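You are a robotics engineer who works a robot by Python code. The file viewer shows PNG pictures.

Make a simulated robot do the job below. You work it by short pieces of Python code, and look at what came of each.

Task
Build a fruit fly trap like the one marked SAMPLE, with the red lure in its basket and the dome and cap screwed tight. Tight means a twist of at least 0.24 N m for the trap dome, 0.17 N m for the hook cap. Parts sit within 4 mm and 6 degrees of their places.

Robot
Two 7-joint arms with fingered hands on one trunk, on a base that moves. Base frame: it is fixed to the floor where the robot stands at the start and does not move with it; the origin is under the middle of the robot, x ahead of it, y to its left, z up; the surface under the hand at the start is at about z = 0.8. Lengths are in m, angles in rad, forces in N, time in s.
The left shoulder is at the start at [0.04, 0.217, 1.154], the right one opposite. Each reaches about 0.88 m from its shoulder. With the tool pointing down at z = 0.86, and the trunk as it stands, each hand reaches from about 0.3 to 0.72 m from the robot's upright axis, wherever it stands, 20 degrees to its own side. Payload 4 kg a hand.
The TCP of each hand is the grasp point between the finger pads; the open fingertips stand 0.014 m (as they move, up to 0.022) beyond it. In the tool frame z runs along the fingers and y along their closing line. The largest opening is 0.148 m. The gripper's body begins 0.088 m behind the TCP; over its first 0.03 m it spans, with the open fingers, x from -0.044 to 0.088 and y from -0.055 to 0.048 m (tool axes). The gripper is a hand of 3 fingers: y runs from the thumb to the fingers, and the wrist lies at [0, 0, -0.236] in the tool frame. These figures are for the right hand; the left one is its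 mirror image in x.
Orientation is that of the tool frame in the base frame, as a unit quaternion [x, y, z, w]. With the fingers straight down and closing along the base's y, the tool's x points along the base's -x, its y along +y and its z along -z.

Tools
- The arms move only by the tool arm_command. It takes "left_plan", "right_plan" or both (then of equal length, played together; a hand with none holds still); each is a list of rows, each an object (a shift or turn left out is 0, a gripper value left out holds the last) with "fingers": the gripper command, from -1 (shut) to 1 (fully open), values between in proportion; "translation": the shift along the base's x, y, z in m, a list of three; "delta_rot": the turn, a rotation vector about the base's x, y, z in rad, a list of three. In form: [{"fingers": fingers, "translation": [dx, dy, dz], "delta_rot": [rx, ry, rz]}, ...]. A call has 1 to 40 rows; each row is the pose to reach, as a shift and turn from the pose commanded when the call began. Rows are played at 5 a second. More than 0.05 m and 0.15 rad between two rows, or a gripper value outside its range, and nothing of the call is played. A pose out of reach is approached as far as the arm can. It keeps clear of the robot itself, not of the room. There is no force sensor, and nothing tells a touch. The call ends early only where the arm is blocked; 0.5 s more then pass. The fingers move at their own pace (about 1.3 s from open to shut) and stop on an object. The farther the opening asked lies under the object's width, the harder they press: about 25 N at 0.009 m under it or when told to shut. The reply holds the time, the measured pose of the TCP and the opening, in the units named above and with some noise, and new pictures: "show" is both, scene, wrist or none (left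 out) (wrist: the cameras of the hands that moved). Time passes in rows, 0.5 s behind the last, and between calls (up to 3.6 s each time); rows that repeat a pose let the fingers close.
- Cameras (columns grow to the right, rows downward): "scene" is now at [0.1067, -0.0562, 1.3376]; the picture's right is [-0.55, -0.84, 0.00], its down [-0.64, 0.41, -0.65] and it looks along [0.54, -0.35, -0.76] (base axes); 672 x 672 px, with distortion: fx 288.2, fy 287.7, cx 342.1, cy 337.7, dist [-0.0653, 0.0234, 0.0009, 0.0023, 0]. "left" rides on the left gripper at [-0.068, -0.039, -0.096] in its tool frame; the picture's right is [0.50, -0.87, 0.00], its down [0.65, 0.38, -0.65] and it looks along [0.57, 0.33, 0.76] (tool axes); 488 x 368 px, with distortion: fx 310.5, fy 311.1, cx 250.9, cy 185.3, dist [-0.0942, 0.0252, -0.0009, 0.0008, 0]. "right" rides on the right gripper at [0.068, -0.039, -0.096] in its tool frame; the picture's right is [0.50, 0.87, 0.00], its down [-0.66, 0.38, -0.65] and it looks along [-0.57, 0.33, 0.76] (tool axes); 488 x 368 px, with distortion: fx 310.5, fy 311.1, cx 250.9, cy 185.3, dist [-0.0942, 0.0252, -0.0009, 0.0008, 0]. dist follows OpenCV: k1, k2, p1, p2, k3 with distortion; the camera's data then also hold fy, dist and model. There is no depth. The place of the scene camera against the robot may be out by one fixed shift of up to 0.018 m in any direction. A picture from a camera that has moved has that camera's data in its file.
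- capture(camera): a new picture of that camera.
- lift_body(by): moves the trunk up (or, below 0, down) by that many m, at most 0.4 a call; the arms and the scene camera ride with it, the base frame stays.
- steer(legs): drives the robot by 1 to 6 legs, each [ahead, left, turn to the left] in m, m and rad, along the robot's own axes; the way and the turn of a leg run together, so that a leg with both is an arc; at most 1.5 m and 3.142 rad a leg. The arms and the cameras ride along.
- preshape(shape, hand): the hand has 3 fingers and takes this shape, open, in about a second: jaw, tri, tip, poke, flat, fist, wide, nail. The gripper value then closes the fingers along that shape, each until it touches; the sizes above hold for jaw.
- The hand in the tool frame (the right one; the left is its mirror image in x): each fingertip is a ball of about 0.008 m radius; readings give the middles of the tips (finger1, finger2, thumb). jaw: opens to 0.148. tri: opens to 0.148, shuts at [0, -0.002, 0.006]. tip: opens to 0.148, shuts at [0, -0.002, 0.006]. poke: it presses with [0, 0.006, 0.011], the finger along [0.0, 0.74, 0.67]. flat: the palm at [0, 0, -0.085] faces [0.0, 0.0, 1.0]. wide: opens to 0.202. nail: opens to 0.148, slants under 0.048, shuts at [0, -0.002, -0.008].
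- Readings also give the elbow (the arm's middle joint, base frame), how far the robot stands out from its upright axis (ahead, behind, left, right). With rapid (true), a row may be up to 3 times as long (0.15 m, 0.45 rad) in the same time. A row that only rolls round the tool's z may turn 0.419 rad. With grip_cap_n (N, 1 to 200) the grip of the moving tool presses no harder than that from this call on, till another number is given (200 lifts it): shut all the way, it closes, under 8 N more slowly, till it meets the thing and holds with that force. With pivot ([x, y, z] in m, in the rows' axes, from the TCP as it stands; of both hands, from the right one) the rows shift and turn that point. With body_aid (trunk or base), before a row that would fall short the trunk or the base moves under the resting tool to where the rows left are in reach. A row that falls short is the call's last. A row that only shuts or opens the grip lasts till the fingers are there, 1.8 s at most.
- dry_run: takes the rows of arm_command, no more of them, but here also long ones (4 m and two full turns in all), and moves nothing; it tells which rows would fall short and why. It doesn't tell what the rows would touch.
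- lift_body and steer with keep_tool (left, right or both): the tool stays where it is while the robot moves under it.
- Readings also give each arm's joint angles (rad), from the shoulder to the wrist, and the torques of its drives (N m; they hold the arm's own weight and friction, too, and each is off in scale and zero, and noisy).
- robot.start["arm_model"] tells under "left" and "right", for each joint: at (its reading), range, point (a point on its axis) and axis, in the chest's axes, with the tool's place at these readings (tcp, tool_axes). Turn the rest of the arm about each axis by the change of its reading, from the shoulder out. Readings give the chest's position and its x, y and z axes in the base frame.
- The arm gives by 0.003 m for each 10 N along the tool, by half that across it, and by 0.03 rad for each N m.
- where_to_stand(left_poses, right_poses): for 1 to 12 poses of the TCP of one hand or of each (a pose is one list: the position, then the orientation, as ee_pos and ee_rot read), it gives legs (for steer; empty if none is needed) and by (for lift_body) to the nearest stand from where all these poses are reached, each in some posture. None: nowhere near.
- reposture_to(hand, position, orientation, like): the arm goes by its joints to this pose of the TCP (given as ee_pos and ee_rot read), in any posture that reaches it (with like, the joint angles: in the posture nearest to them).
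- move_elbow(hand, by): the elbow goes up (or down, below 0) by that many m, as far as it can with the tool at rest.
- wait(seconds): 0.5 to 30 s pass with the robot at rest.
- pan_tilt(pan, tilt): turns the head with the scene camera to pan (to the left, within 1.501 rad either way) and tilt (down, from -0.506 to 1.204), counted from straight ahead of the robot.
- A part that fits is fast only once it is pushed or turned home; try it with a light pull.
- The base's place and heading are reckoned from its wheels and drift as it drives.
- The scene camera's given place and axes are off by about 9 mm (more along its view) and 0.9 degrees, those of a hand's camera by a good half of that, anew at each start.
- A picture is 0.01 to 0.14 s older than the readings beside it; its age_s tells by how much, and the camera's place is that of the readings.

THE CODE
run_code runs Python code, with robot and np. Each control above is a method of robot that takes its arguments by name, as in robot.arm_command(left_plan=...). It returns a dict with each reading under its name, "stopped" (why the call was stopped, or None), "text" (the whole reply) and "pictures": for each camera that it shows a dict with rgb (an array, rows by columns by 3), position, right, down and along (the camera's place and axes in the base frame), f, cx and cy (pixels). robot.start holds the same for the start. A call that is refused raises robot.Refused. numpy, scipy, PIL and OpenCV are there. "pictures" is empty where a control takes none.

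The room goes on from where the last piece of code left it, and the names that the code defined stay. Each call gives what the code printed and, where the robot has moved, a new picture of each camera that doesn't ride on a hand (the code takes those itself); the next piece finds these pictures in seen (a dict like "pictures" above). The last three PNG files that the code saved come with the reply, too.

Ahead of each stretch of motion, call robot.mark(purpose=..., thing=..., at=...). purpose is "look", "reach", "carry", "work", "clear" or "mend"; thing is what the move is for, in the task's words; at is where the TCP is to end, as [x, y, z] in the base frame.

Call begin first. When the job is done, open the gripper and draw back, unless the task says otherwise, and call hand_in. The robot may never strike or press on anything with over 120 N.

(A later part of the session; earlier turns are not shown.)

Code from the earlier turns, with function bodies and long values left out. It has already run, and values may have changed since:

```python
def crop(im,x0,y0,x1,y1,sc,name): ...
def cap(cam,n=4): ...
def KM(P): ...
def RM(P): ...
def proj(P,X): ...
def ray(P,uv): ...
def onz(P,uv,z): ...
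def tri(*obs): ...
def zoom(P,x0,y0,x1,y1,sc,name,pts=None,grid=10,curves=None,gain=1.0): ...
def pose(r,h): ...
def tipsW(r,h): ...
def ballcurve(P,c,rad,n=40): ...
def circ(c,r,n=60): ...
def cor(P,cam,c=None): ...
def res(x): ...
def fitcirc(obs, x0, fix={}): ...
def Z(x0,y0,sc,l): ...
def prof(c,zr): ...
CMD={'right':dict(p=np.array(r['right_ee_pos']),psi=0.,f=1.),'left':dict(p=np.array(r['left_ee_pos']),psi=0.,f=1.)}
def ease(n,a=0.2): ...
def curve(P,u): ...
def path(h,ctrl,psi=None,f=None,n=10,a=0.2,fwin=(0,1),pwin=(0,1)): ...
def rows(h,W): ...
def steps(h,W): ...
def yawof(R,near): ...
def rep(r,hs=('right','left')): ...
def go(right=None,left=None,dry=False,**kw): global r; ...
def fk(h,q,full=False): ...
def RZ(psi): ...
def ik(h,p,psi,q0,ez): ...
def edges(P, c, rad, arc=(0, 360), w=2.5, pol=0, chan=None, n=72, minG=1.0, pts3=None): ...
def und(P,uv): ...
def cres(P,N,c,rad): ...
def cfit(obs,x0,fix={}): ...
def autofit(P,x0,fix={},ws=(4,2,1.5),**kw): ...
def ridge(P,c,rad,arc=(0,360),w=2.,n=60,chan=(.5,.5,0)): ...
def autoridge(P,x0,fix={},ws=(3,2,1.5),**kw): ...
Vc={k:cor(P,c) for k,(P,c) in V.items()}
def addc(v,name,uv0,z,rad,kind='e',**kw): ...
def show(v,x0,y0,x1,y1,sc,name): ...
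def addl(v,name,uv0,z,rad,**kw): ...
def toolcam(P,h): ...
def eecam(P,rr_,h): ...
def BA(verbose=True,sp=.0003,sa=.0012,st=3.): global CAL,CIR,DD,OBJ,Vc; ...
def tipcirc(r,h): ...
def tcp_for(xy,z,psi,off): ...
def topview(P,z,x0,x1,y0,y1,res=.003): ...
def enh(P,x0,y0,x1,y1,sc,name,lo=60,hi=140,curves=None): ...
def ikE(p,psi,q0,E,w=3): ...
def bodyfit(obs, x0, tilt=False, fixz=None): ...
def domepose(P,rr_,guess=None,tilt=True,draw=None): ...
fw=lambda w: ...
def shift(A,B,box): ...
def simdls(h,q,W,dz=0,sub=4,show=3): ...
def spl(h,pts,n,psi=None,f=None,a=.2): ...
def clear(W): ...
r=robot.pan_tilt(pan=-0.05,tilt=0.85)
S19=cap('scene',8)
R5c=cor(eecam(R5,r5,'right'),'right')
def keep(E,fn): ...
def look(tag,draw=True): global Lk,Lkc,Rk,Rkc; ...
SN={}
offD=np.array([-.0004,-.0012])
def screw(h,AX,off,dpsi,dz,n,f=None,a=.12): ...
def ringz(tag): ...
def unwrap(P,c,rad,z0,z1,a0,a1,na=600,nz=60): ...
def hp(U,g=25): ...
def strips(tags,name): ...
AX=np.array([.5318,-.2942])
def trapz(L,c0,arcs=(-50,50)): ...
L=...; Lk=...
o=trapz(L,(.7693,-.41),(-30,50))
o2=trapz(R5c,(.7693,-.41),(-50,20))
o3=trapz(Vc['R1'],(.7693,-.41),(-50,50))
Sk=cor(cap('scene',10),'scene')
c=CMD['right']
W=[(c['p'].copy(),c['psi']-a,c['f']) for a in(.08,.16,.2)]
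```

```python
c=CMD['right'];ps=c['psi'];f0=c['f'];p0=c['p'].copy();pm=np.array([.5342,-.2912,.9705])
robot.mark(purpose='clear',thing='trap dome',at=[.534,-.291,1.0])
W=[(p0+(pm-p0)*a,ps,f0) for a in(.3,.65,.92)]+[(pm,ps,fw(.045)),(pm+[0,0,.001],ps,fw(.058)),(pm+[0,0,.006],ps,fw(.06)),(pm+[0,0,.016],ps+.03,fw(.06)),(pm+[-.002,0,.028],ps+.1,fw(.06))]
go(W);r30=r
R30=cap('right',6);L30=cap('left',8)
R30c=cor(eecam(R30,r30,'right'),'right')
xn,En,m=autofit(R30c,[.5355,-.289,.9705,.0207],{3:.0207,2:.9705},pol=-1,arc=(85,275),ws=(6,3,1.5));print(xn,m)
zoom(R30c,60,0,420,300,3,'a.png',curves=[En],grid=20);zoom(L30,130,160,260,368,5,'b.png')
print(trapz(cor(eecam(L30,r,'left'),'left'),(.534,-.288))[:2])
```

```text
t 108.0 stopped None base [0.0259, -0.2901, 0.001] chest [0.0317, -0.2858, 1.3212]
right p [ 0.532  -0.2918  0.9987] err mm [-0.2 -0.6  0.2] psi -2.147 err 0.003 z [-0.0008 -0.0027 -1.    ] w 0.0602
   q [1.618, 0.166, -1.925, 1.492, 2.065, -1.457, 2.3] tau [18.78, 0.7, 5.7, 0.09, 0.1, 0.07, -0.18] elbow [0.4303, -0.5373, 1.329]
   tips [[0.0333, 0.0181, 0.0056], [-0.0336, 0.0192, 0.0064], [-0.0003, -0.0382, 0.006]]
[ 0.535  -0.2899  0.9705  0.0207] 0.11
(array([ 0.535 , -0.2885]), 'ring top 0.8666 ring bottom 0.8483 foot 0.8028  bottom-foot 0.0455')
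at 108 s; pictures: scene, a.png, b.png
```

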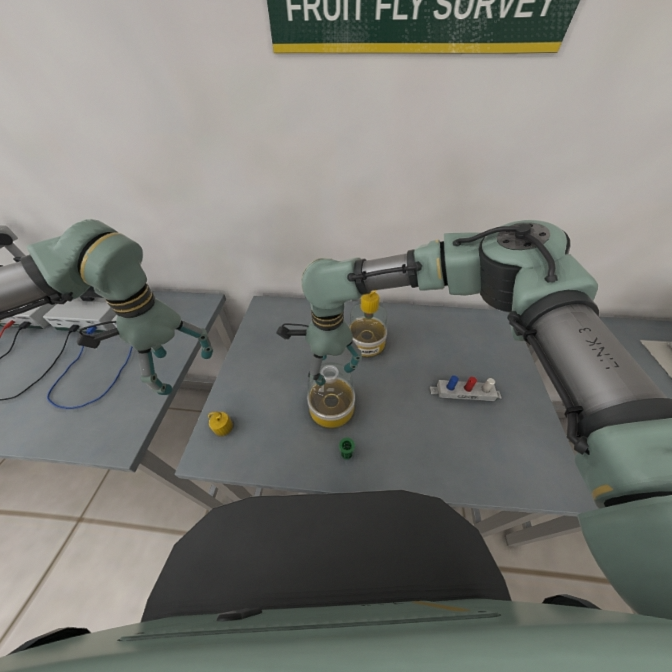

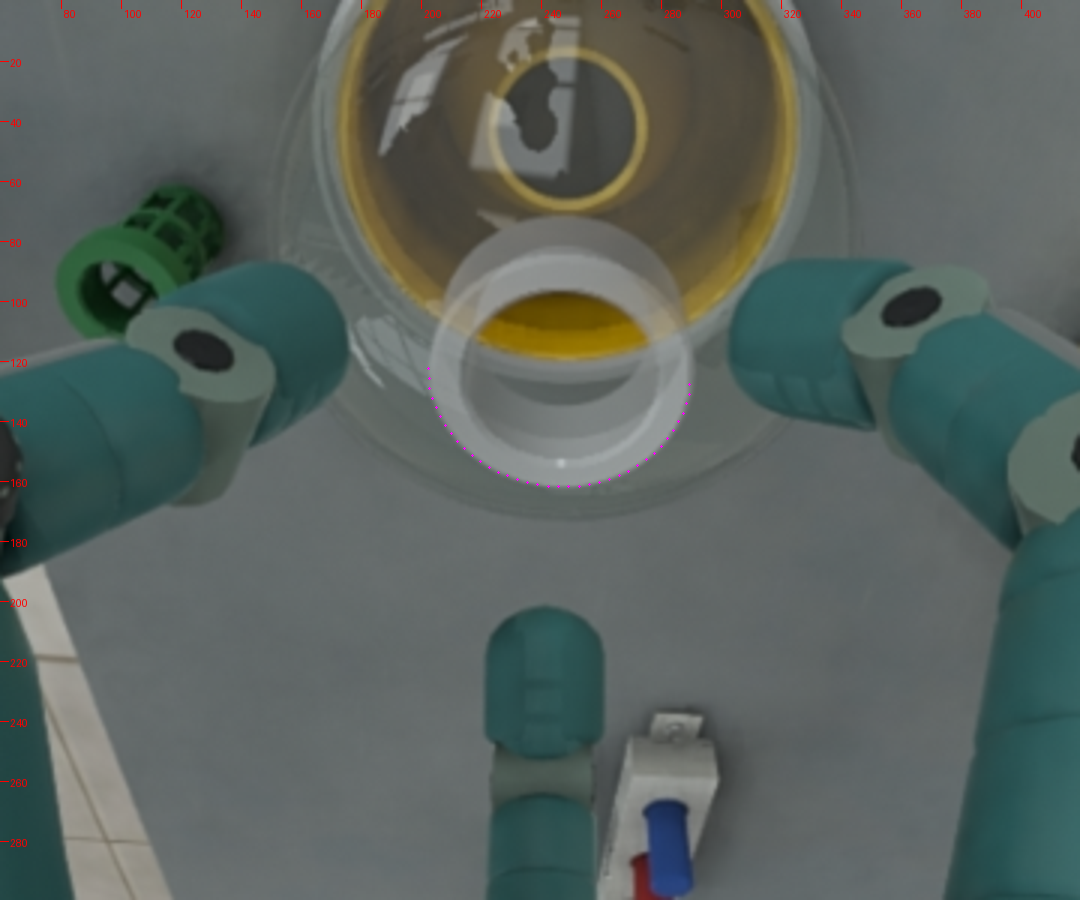

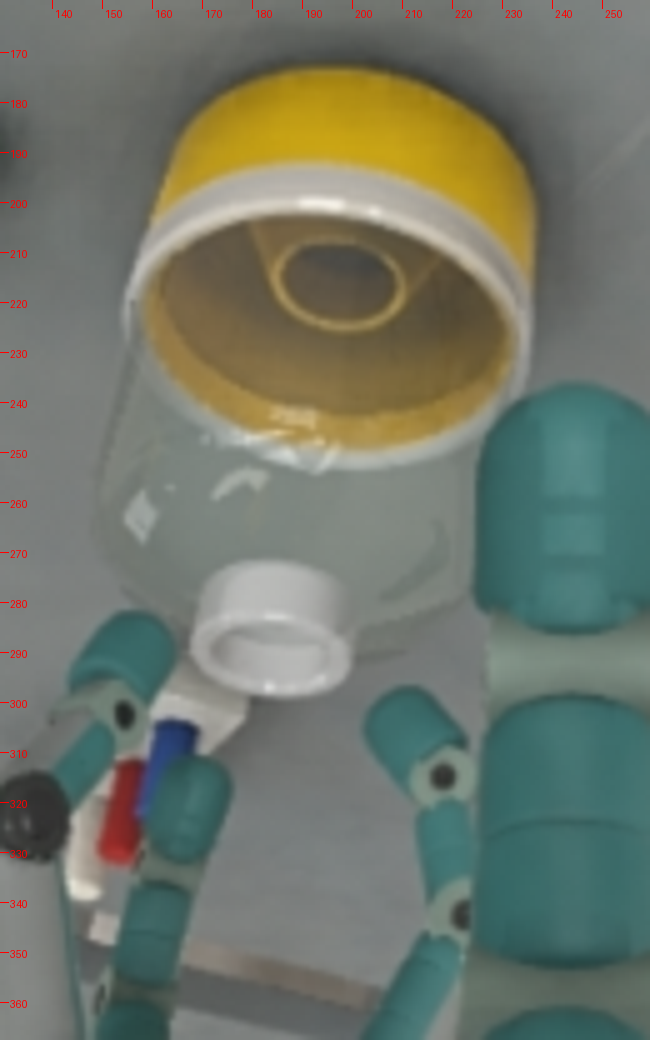

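```python
NK=np.array([.5350,-.2899]);ZN=.9705
robot.mark(purpose='reach',thing='basket',at=[.405,-.3224,.857])
W=path('right',[[.50,-.30,1.02],[.405,-.3224,1.03],[.403,-.3228,.95],[.405,-.3224,.888]],psi=-1.33,n=15,a=.25,pwin=(0,.6))
for w in W[::2]:print(w[0],np.linalg.norm(w[0][:2]-NK).round(3),round(w[1],2))
print(steps('right',W))
go(W+[W[-1]]);r31=r
R31=cap('right',8);R31c=cor(eecam(R31,r31,'right'),'right')
GR=(-.5,1,-.5)
xb,Eb,m=autofit(R31c,[.405,-.3224,.855,.0187],{2:.855},pol=-1,chan=GR,arc=(90,270),ws=(5,3,1.5));print(xb,m)
xi,Ei,m=autofit(R31c,[xb[0],xb[1],.855,.0114],{2:.855},pol=1,chan=(0,1,0),ws=(3,1.5));print(xi,m)
zoom(R31c,150,30,330,190,7,'a.png',curves=[Eb,Ei],gain=1.5)
```

```text
[ 0.5306 -0.2916  0.9995] 0.005 -2.13
[ 0.5149 -0.2957  1.0065] 0.021 -2.0
[ 0.4792 -0.3046  1.0114] 0.058 -1.77
[ 0.4437 -0.3132  1.0017] 0.094 -1.53
[ 0.4184 -0.3192  0.9756] 0.12 -1.33
[ 0.4064 -0.322   0.9361] 0.133 -1.33
[ 0.4047 -0.3225  0.8999] 0.134 -1.33
[ 0.405  -0.3224  0.888 ] 0.134 -1.33
(np.float64(0.0214853926834827), np.float64(0.12130177514792906))
t 111.3 stopped None base [0.0259, -0.2901, 0.001] chest [0.03, -0.2853, 1.3175]
right p [ 0.4049 -0.3219  0.8878] err mm [-0.1  0.5 -0.2] psi -1.327 err 0.003 z [ 0.  0. -1.] w 0.0602
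   q [1.363, 0.288, -1.974, 1.911, 1.62, -1.443, 1.901] tau [15.26, 0.14, 5.33, 2.33, -0.1, 0.21, -0.1] elbow [0.4099, -0.5834, 1.2327]
   tips [[0.0328, 0.0189, 0.0059], [-0.0336, 0.0192, 0.0064], [-0.0003, -0.0382, 0.006]]
[ 0.4057 -0.3213  0.855   0.0183] 0.01
[ 0.4053 -0.3208  0.855   0.0114] 0.18
at 111 s; pictures: scene, a.png
```

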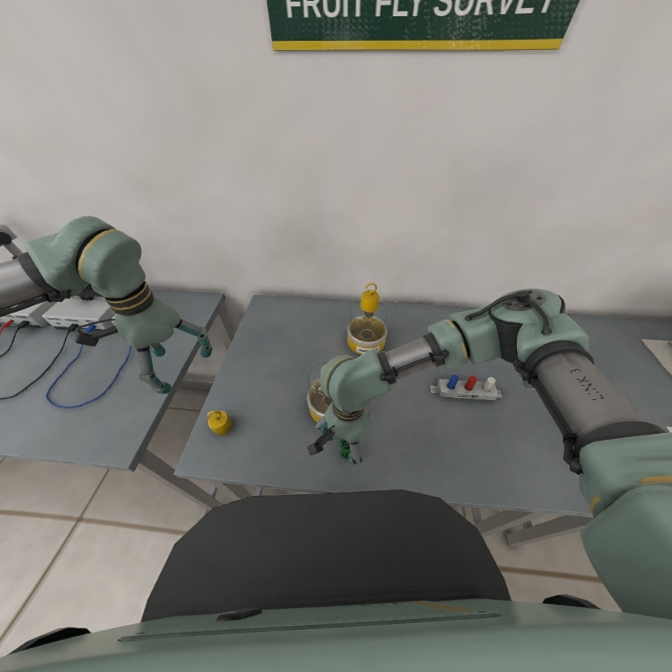

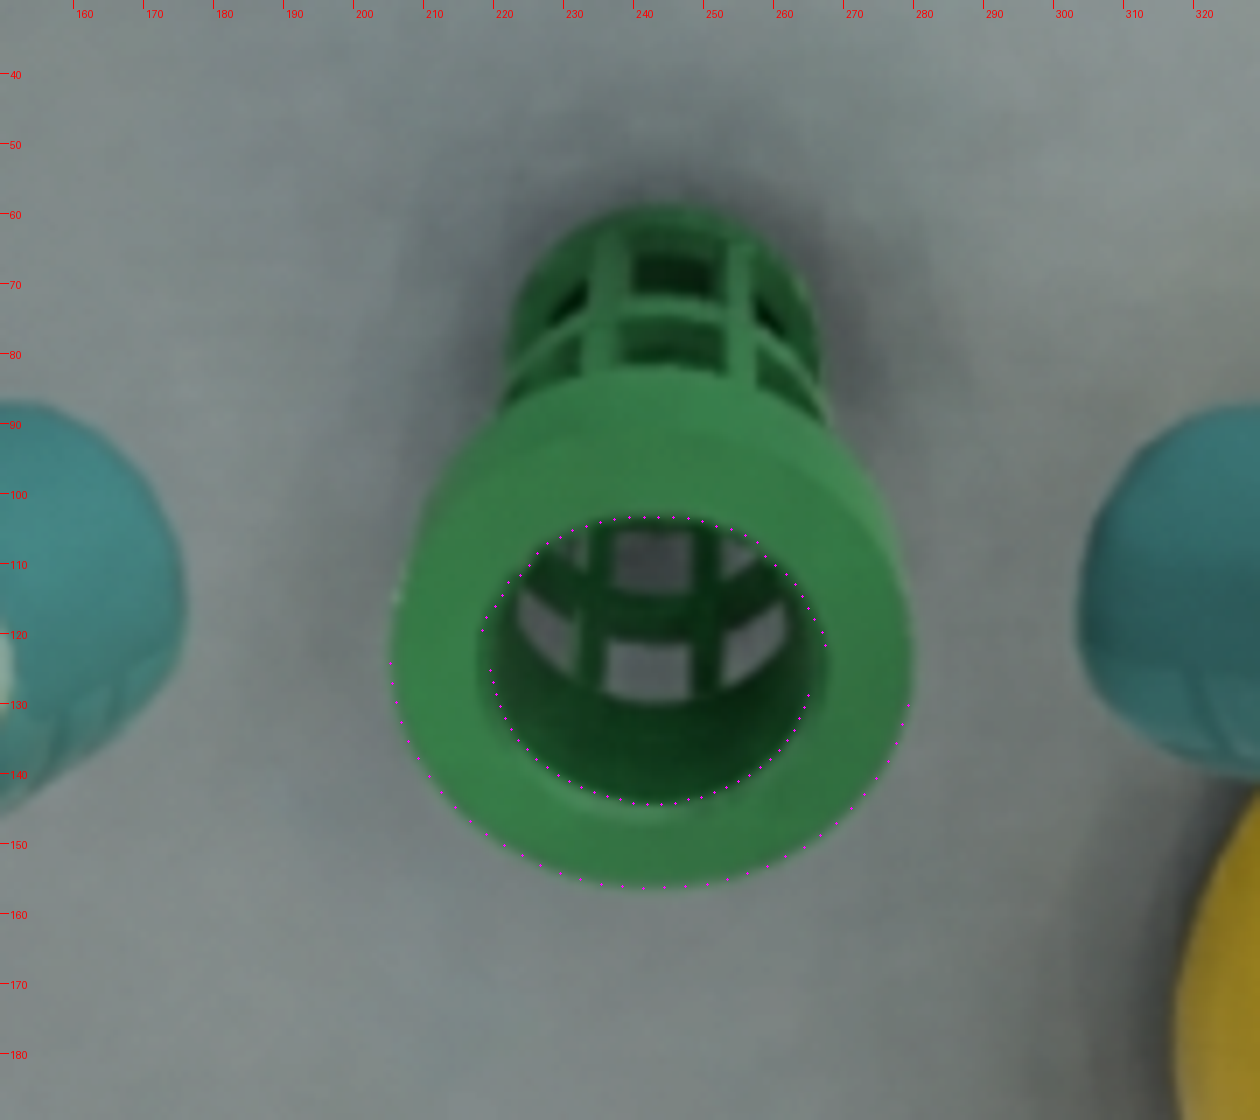

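```python
x,E1,m=autofit(R31c,[xb[0],xb[1],.846,.0183],{0:xb[0],1:xb[1],3:.0183},pol=-1,chan=(0,1,0),arc=(-35,35),ws=(3,1.5));print('flange bottom',x,m)
x,E2,m=autofit(R31c,[xb[0],xb[1],.798,.014],{2:.798},pol=-1,chan=GR,arc=(-90,90),ws=(3,1.5));print('foot',x,m)
L31=cap('left',8);L31c=cor(eecam(L31,r31,'left'),'left')
zoom(L31c,70,150,170,250,10,'b.png',gain=1.2,curves=[proj(L31c,circ([xb[0],xb[1],z],rr_,30)) for z,rr_ in((.855,.0183),(.798,.014))])
zoom(Vc['L3'],90,170,140,225,18,'c.png',gain=1.2)
```

```text
flange bottom [ 0.4057 -0.3213  0.8449  0.0183] 0.1
foot [ 0.406  -0.3215  0.798   0.0143] 0.1
at 111 s; pictures: b.png, c.png
```

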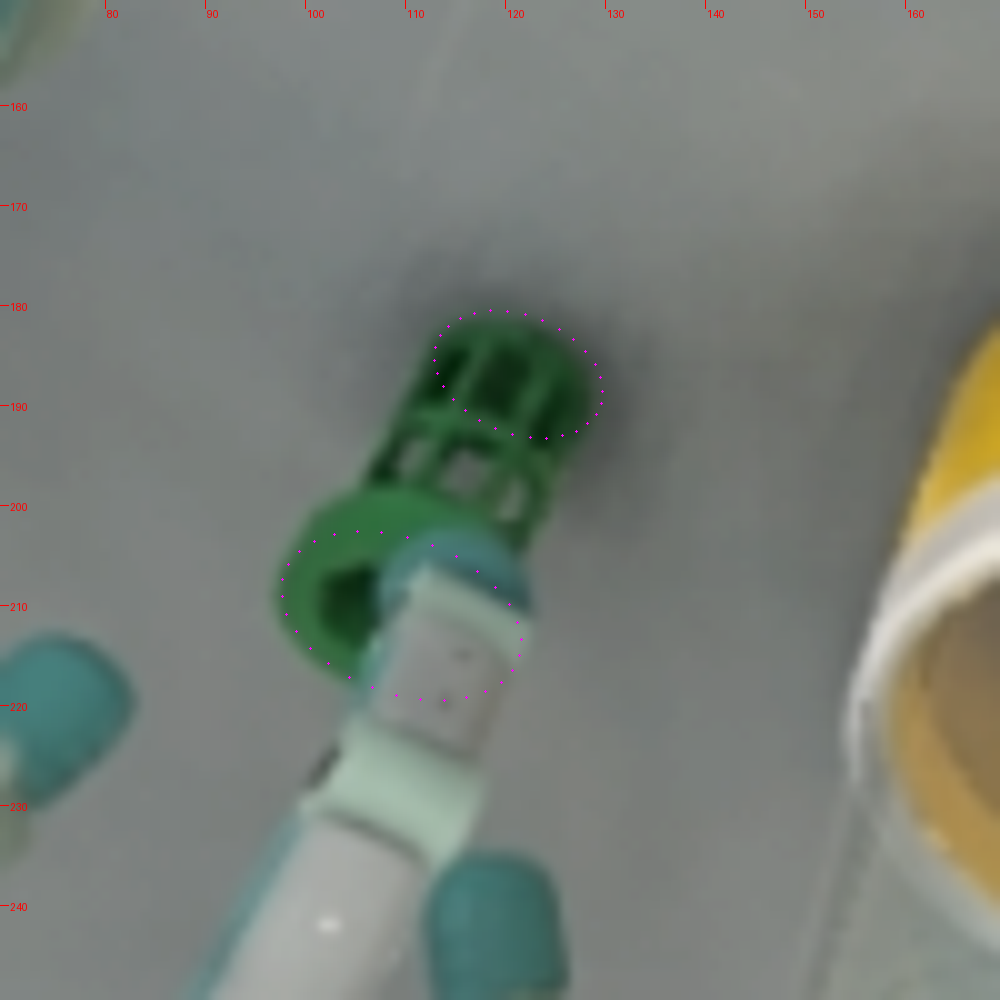

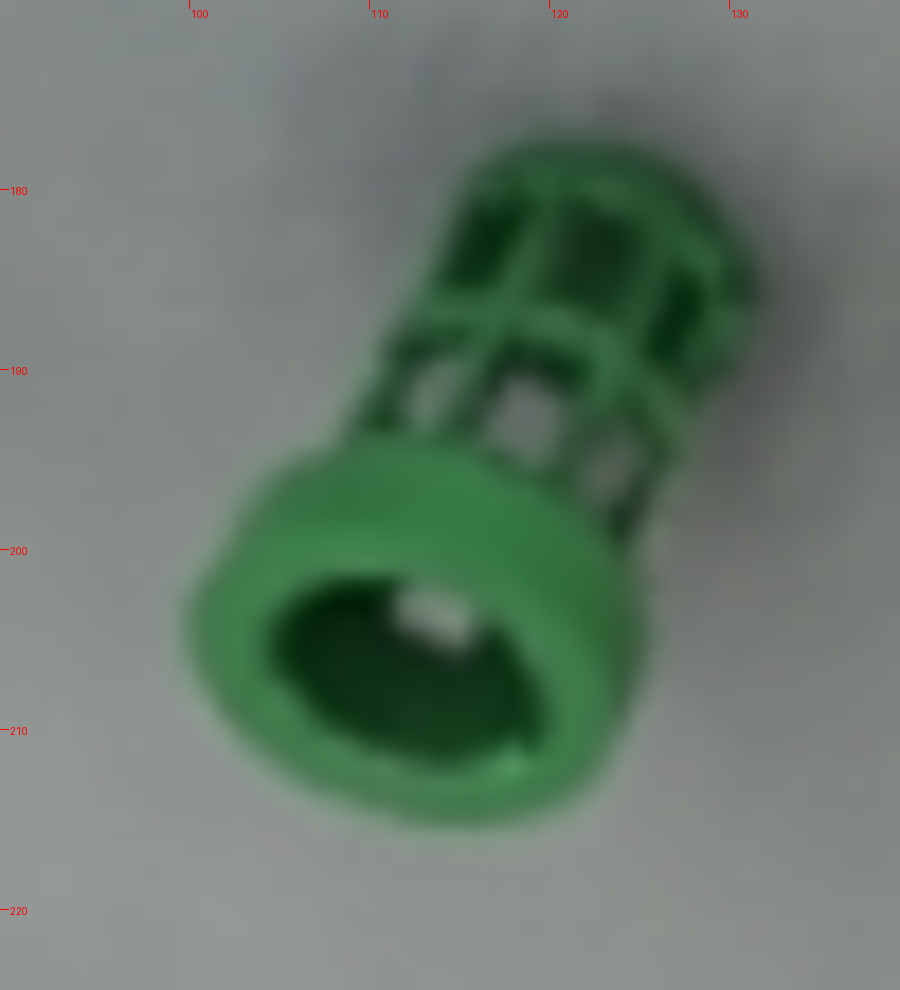

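```python
pg=tcp_for([.4057,-.3216],.8562,-1.33,np.array([0,-.0005]))
W=path('right',[pg+[0,0,.012],pg],f=fw(.052),n=6,a=.4)
go(W+[(pg,-1.33,fw(.052)),(pg,-1.33,fw(.027)),(pg,-1.33,fw(.027)),(pg,-1.33,fw(.027))],grip_cap_n=6);r32=r
print(tipcirc(r,'right'))
def basketpose(P,rr_,draw=None,zg=None):
    Pc=cor(eecam(P,rr_,'right'),'right');p,R=pose(rr_,'right');g=p+R@np.r_[tipcirc(rr_,'right')[0],.001]
    a,E1,m=autofit(Pc,[g[0],g[1],g[2],.0183],{3:.0183,2:g[2]},pol=-1,chan=(0,1,-1),arc=(95,265),ws=(6,4,2.5))
    a,E1,m=autofit(Pc,a,{3:.0183},pol=-1,chan=(0,1,-1),arc=(95,265),ws=(2.5,1.5))
    i,E2,m2=autofit(Pc,list(a[:3])+[.0116],{2:a[2]},pol=1,chan=(0,1,0),arc=(-70,70),ws=(3,1.5))
    b,E3,m3=autofit(Pc,[a[0],a[1],a[2]-.057,.0143],{2:a[2]-.057,3:.0143},pol=-1,chan=(0,1,-1),arc=(-85,85),ws=(6,3,1.5))
    print('top',a,m,'inner',i,'foot',b,m3,'| tool: top',R.T@(a[:3]-p),'foot',R.T@(b[:3]-p))
    if draw: zoom(Pc,150,50,330,220,7,draw,gain=1.4,curves=[E1,E2,E3])
    return a,b
R32=cap('right',6);basketpose(R32,r,'a.png')
```

```text
t 114.0 stopped None base [0.0259, -0.2901, 0.001] chest [0.0305, -0.2862, 1.3187]
right p [ 0.4076 -0.3219  0.8563] err mm [ 1.4 -0.4  0.1] psi -1.327 err 0.003 z [ 0.  0. -1.] w 0.0323
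   q [1.279, 0.283, -1.97, 1.838, 1.55, -1.426, 1.857] tau [15.68, 0.58, 5.21, 2.82, -0.03, 0.14, -0.14] elbow [0.4064, -0.578, 1.2013]
   tips [[0.0204, 0.0122, 0.006], [-0.0214, 0.0118, 0.0064], [-0.0002, -0.0228, 0.0064]]
(array([-0.0004,  0.0009]), np.float64(0.023676996137997876), array([0.006 , 0.0064, 0.0064]))
top [ 0.4091 -0.3222  0.857   0.0183] 0.09 inner [ 0.4098 -0.3228  0.857   0.0126] foot [ 0.409  -0.3225  0.8     0.0143] 0.1 | tool: top [-0.0007  0.0013 -0.0007] foot [-0.0009  0.0012  0.0563]
at 114 s; pictures: scene, a.png
```

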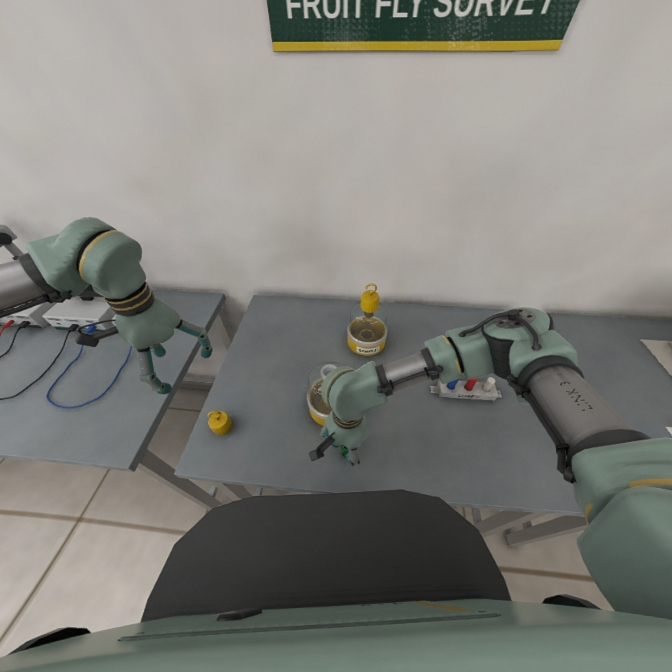

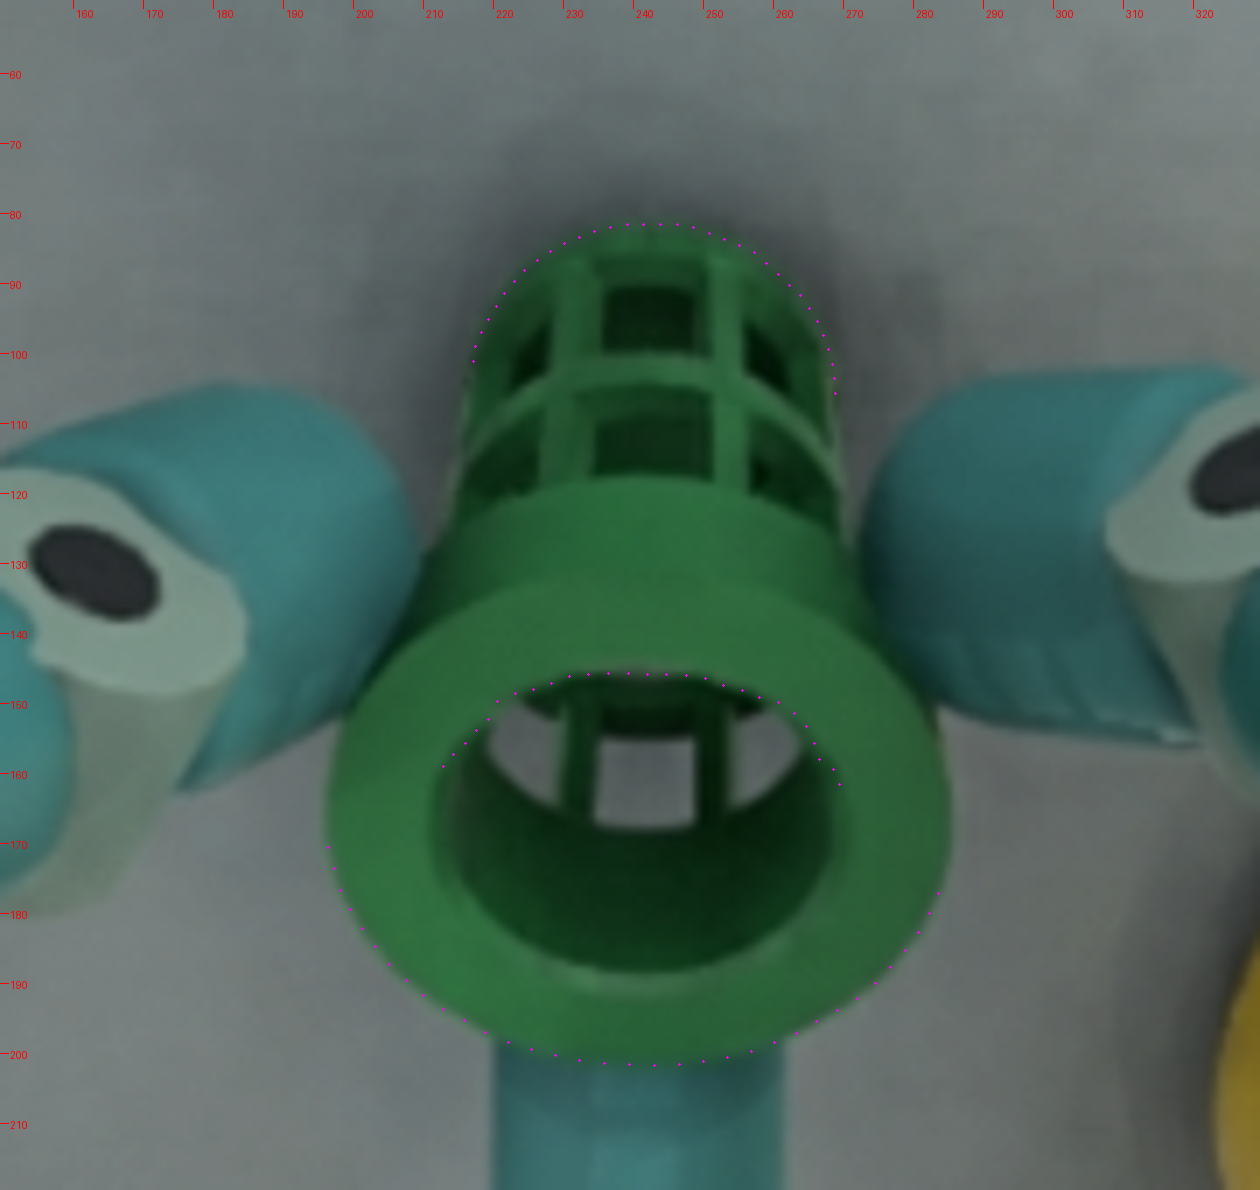

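```python
robot.mark(purpose='carry',thing='basket',at=[.535,-.290,.984])
W=path('right',[CMD['right']['p']+[0,0,.02]],n=4,a=.5)
go(W);r33=r;print(tipcirc(r,'right'))
R33=cap('right',6);basketpose(R33,r,'a.png')
```

```text
t 115.2 stopped None base [0.0259, -0.2901, 0.001] chest [0.0305, -0.2863, 1.3187]
right p [ 0.4064 -0.3221  0.8773] err mm [ 0.2 -0.6  1.1] psi -1.327 err 0.003 z [ 0.0028  0.0003 -1.    ] w 0.0323
   q [1.323, 0.286, -1.963, 1.878, 1.592, -1.445, 1.883] tau [16.15, 0.62, 5.39, 2.53, 0.07, 0.13, -0.16] elbow [0.4071, -0.5824, 1.2208]
   tips [[0.0204, 0.0122, 0.006], [-0.0214, 0.0118, 0.0064], [-0.0002, -0.0228, 0.0064]]
(array([-0.0004,  0.0009]), np.float64(0.023676996137997876), array([0.006 , 0.0064, 0.0064]))
top [ 0.4079 -0.3225  0.8779  0.0183] 0.05 inner [ 0.4085 -0.3232  0.8779  0.0127] foot [ 0.4079 -0.3227  0.8209  0.0143] 0.11 | tool: top [-0.0007  0.0013 -0.0006] foot [-0.0009  0.0011  0.0564]
at 115 s; pictures: scene, a.png
```

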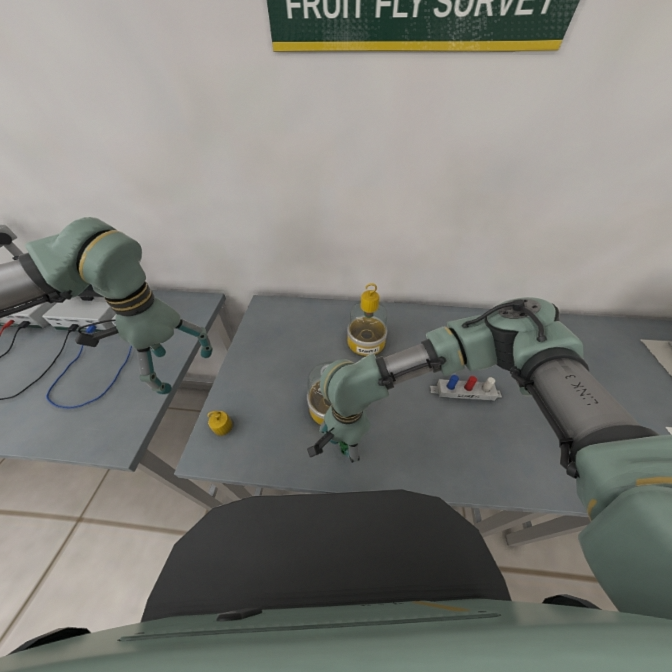

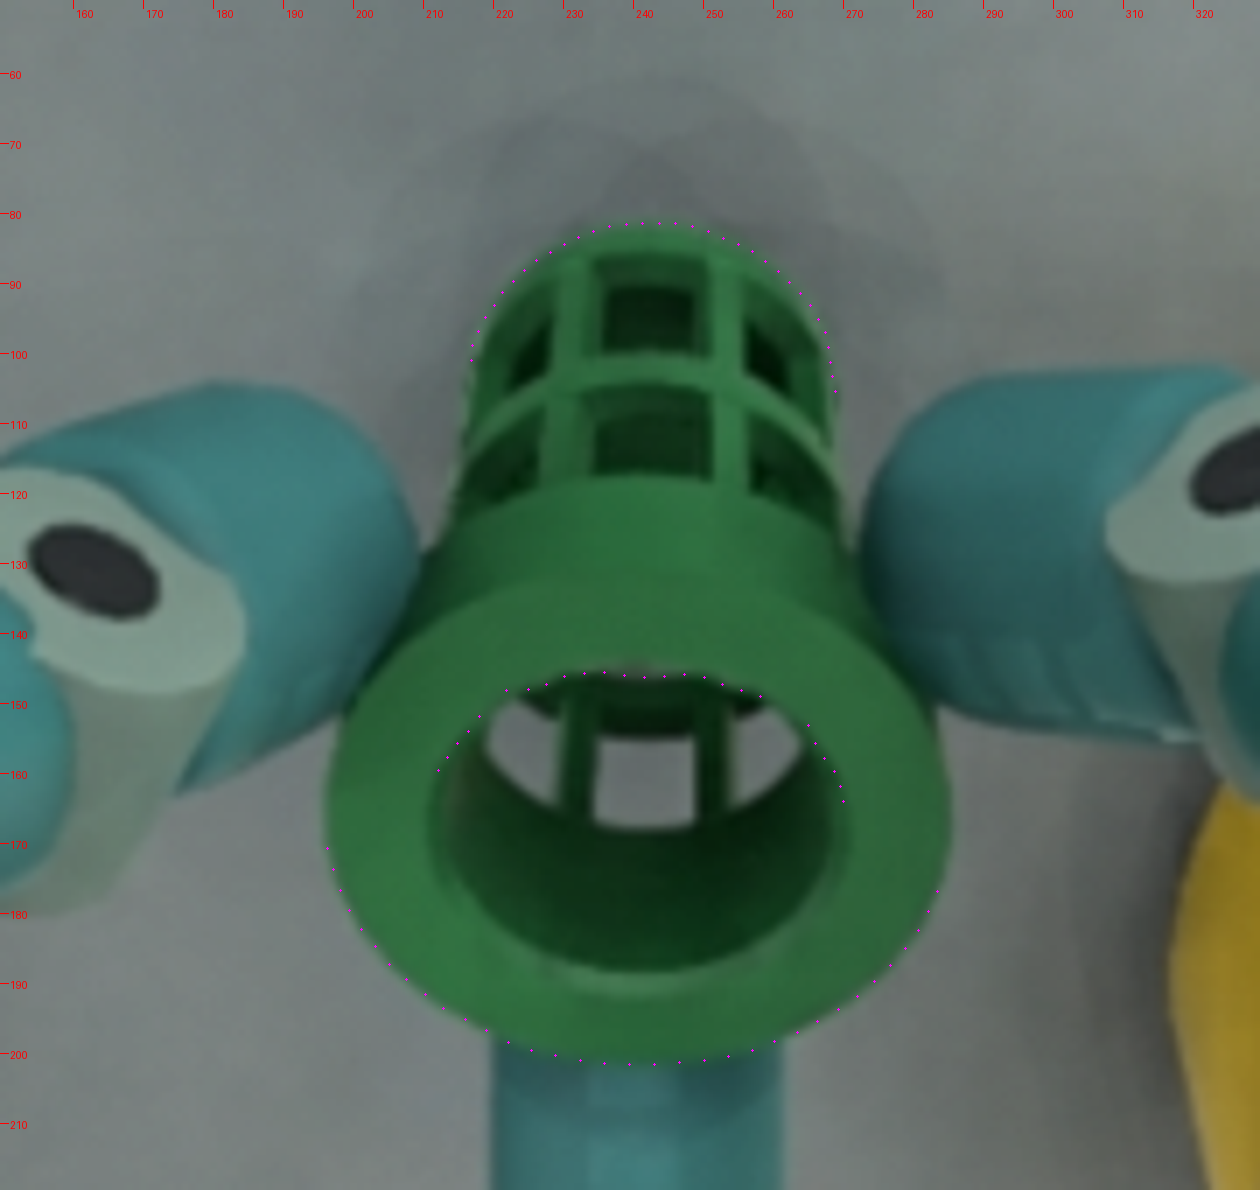

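```python
offB=np.array([-.0009,.0011]);pe=tcp_for(NK,1.034,-1.33,offB)
W=path('right',[[.404,-.322,1.02],[.42,-.318,1.09],[pe[0],pe[1],1.075],pe],n=16,a=.3)
for w in W[::2]:print(w[0],np.linalg.norm(w[0][:2]-NK).round(3))
print(steps('right',W))
go(W+[W[-1]]);r34=r
R34=cap('right',8);L34=cap('left',8);a,b=basketpose(R34,r)
R34c=cor(eecam(R34,r34,'right'),'right');L34c=cor(eecam(L34,r34,'left'),'left')
xn,En,m=autofit(R34c,[.535,-.2899,.9705,.0207],{3:.0207,2:.9705},pol=-1,arc=(-100,100),ws=(3,1.5));print(xn,m)
zoom(R34c,180,40,300,160,10,'a.png',curves=[En],gain=1.3);zoom(L34c,140,255,220,350,12,'b.png')
```

```text
[ 0.4061 -0.3215  0.8815] 0.133
[ 0.4064 -0.3214  0.9212] 0.132
[ 0.4132 -0.3197  0.9856] 0.125
[ 0.4348 -0.3143  1.0367] 0.103
[ 0.4689 -0.3056  1.0607] 0.068
[ 0.5066 -0.2961  1.0609] 0.029
[ 0.5294 -0.2904  1.0465] 0.006
[ 0.5337 -0.2893  1.0355] 0.001
(np.float64(0.03414382079562831), np.float64(0.0))
t 118.7 stopped None base [0.0259, -0.2901, 0.001] chest [0.03, -0.2865, 1.3166]
right p [ 0.5355 -0.2907  1.0343] err mm [ 1.8 -1.4  0.3] psi -1.327 err 0.003 z [ 0.0016 -0.0012 -1.    ] w 0.032
   q [1.63, 0.192, -1.805, 1.515, 2.119, -1.613, 1.545] tau [18.37, 1.66, 5.82, 0.52, -0.12, 0.24, -0.13] elbow [0.4278, -0.5475, 1.333]
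   tips [[0.0204, 0.0122, 0.006], [-0.0214, 0.0118, 0.0064], [-0.0002, -0.0228, 0.0064]]
top [ 0.5357 -0.2895  1.0369  0.0183] 0.13 inner [ 0.5363 -0.2904  1.0369  0.0121] foot [ 0.5348 -0.2864  0.9799  0.0143] 0.21 | tool: top [ 0.0012  0.0005 -0.0027] foot [0.0044 0.0003 0.0543]
[ 0.5368 -0.2892  0.9705  0.0207] 0.39
at 119 s; pictures: scene, a.png, b.png
```

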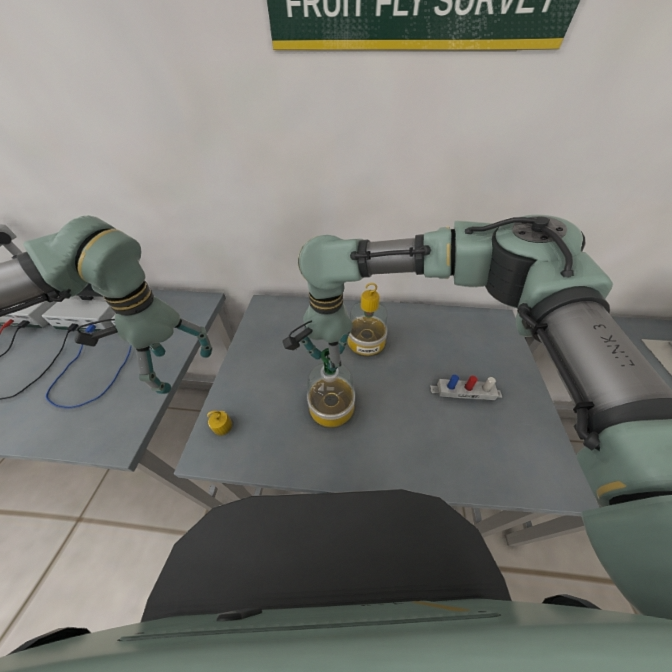

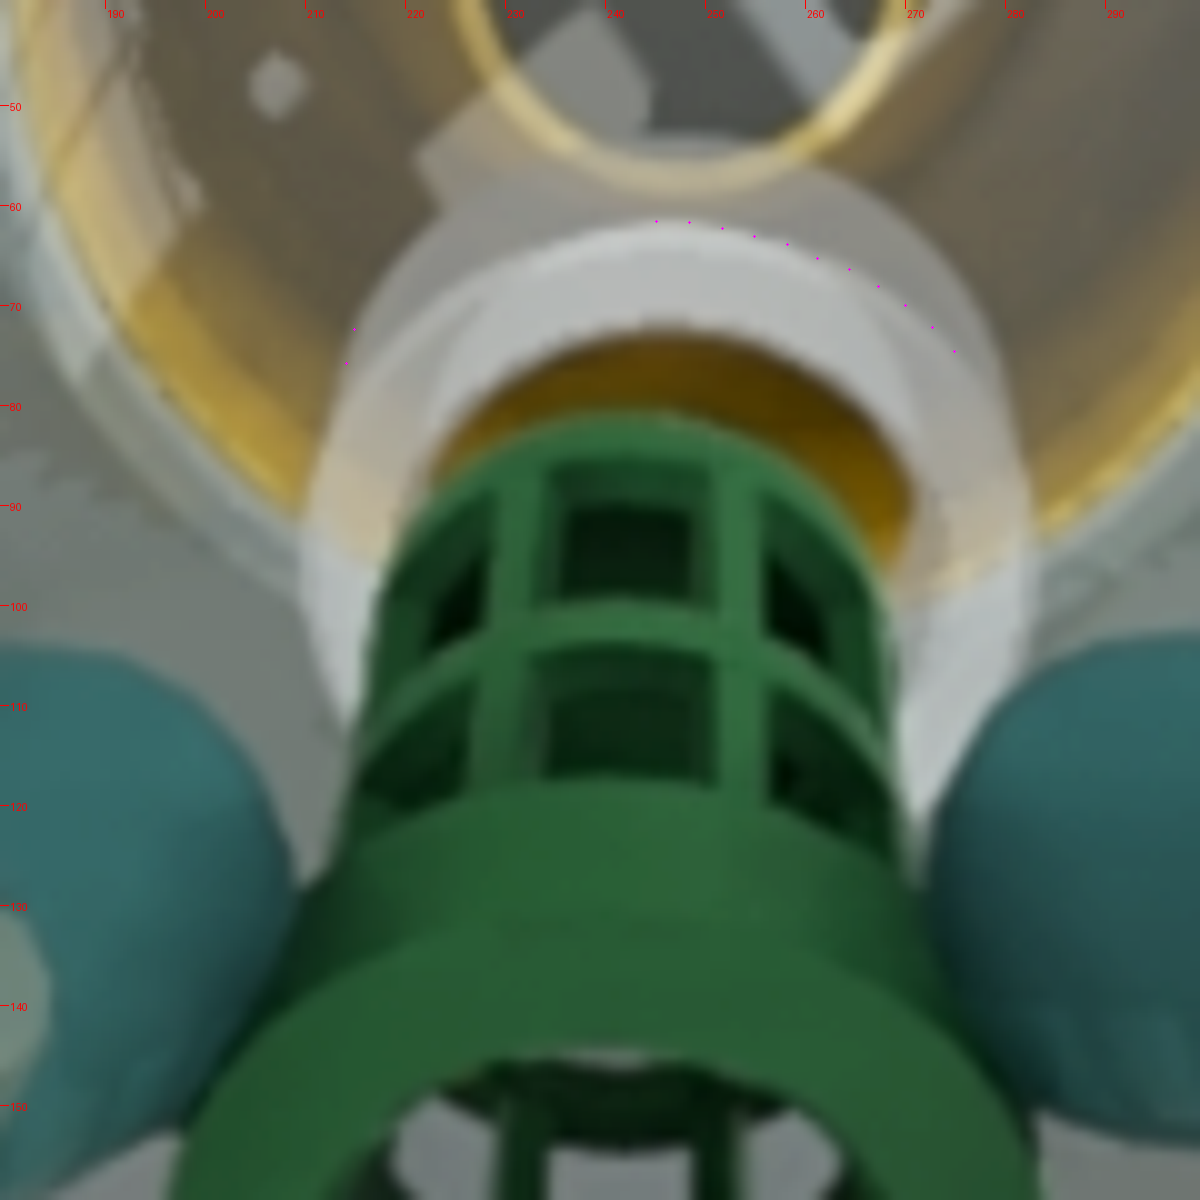

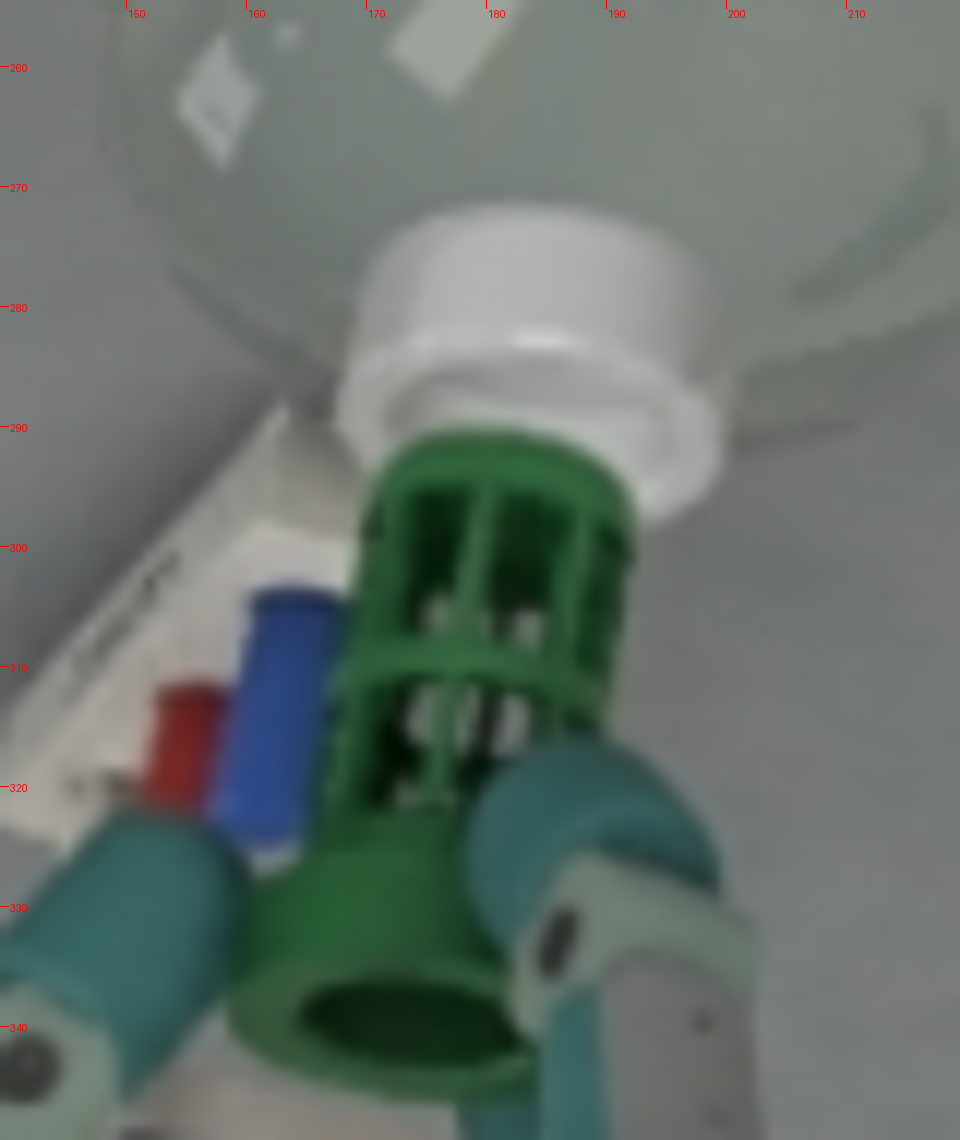

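```python
p,R=pose(r34,'right')
print('shift of basket in hand',shift(R33,R34,(222,100,264,190)))
ft=p+R@[-.0009,.0011,.0564]
b,E3,m3=autofit(R34c,list(ft)+[.0143],{2:ft[2],3:.0143},pol=-1,chan=(-1,1,0),arc=(-80,80),ws=(3,1.5));print('foot R',b,m3,'pred',ft)
Ei=edges(R34c,[.536,-.289,.9715],.0157,arc=(-55,60),w=3,pol=1,chan=(0,0,1));Ei=keep(Ei,lambda u,v:u>232 and v<86)
Eo=np.array(Z(180,40,10,[(298,560),(1040,570),(303,630),(1035,640),(670,222),(560,243),(800,248),(440,305),(930,325)]))
print('neck R outer',cfit([(R34c,Eo)],[.536,-.289,.9705,.0207],{2:.9705,3:.0207}),'inner',cfit([(R34c,Ei)],[.536,-.289,.9715,.0157],{2:.9715,3:.0157}))
xc,Ec,m=autoridge(R34c,[.535,-.2899,.8378,.0202],{2:.8378},ws=(4,2,1.5));print('cone R',xc,m)
bl,El,m=autofit(L34c,list(ft)+[.0143],{2:ft[2],3:.0143},pol=-1,chan=(-1,1,0),arc=(-85,85),ws=(3,1.5));print('foot L',bl,m)
L30c=cor(eecam(L30,r34,'left'),'left')
nl,Enl,m=autofit(L30c,[.535,-.2885,.9705,.0207],{2:.9705,3:.0207},pol=-1,arc=(85,275),ws=(2.5,1.5));print('neck L30',nl,m,'L30->34',shift(L30,L34,(160,170,235,215)))
zoom(R34c,180,40,300,160,10,'a.png',curves=[E3,Ei,Eo],gain=1.3);zoom(L34c,150,265,215,325,16,'b.png',curves=[El,Enl])
```

```text
shift of basket in hand [-0.31 -0.24]
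foot R [ 0.5368 -0.2912  0.9779  0.0143] 0.08 pred [ 0.5369 -0.2914  0.9779]
neck R outer (array([ 0.5376, -0.2889,  0.9705,  0.0207]), 0.24, 9) inner (array([ 0.5375, -0.2895,  0.9715,  0.0157]), 0.07, 14)
cone R [ 0.5374 -0.2888  0.8378  0.02  ] 0.11
foot L [ 0.534  -0.2924  0.9779  0.0143] 0.28
neck L30 [ 0.5349 -0.2891  0.9705  0.0207] 0.09 L30->34 [-0.02  0.01]
at 119 s; pictures: a.png, b.png
```

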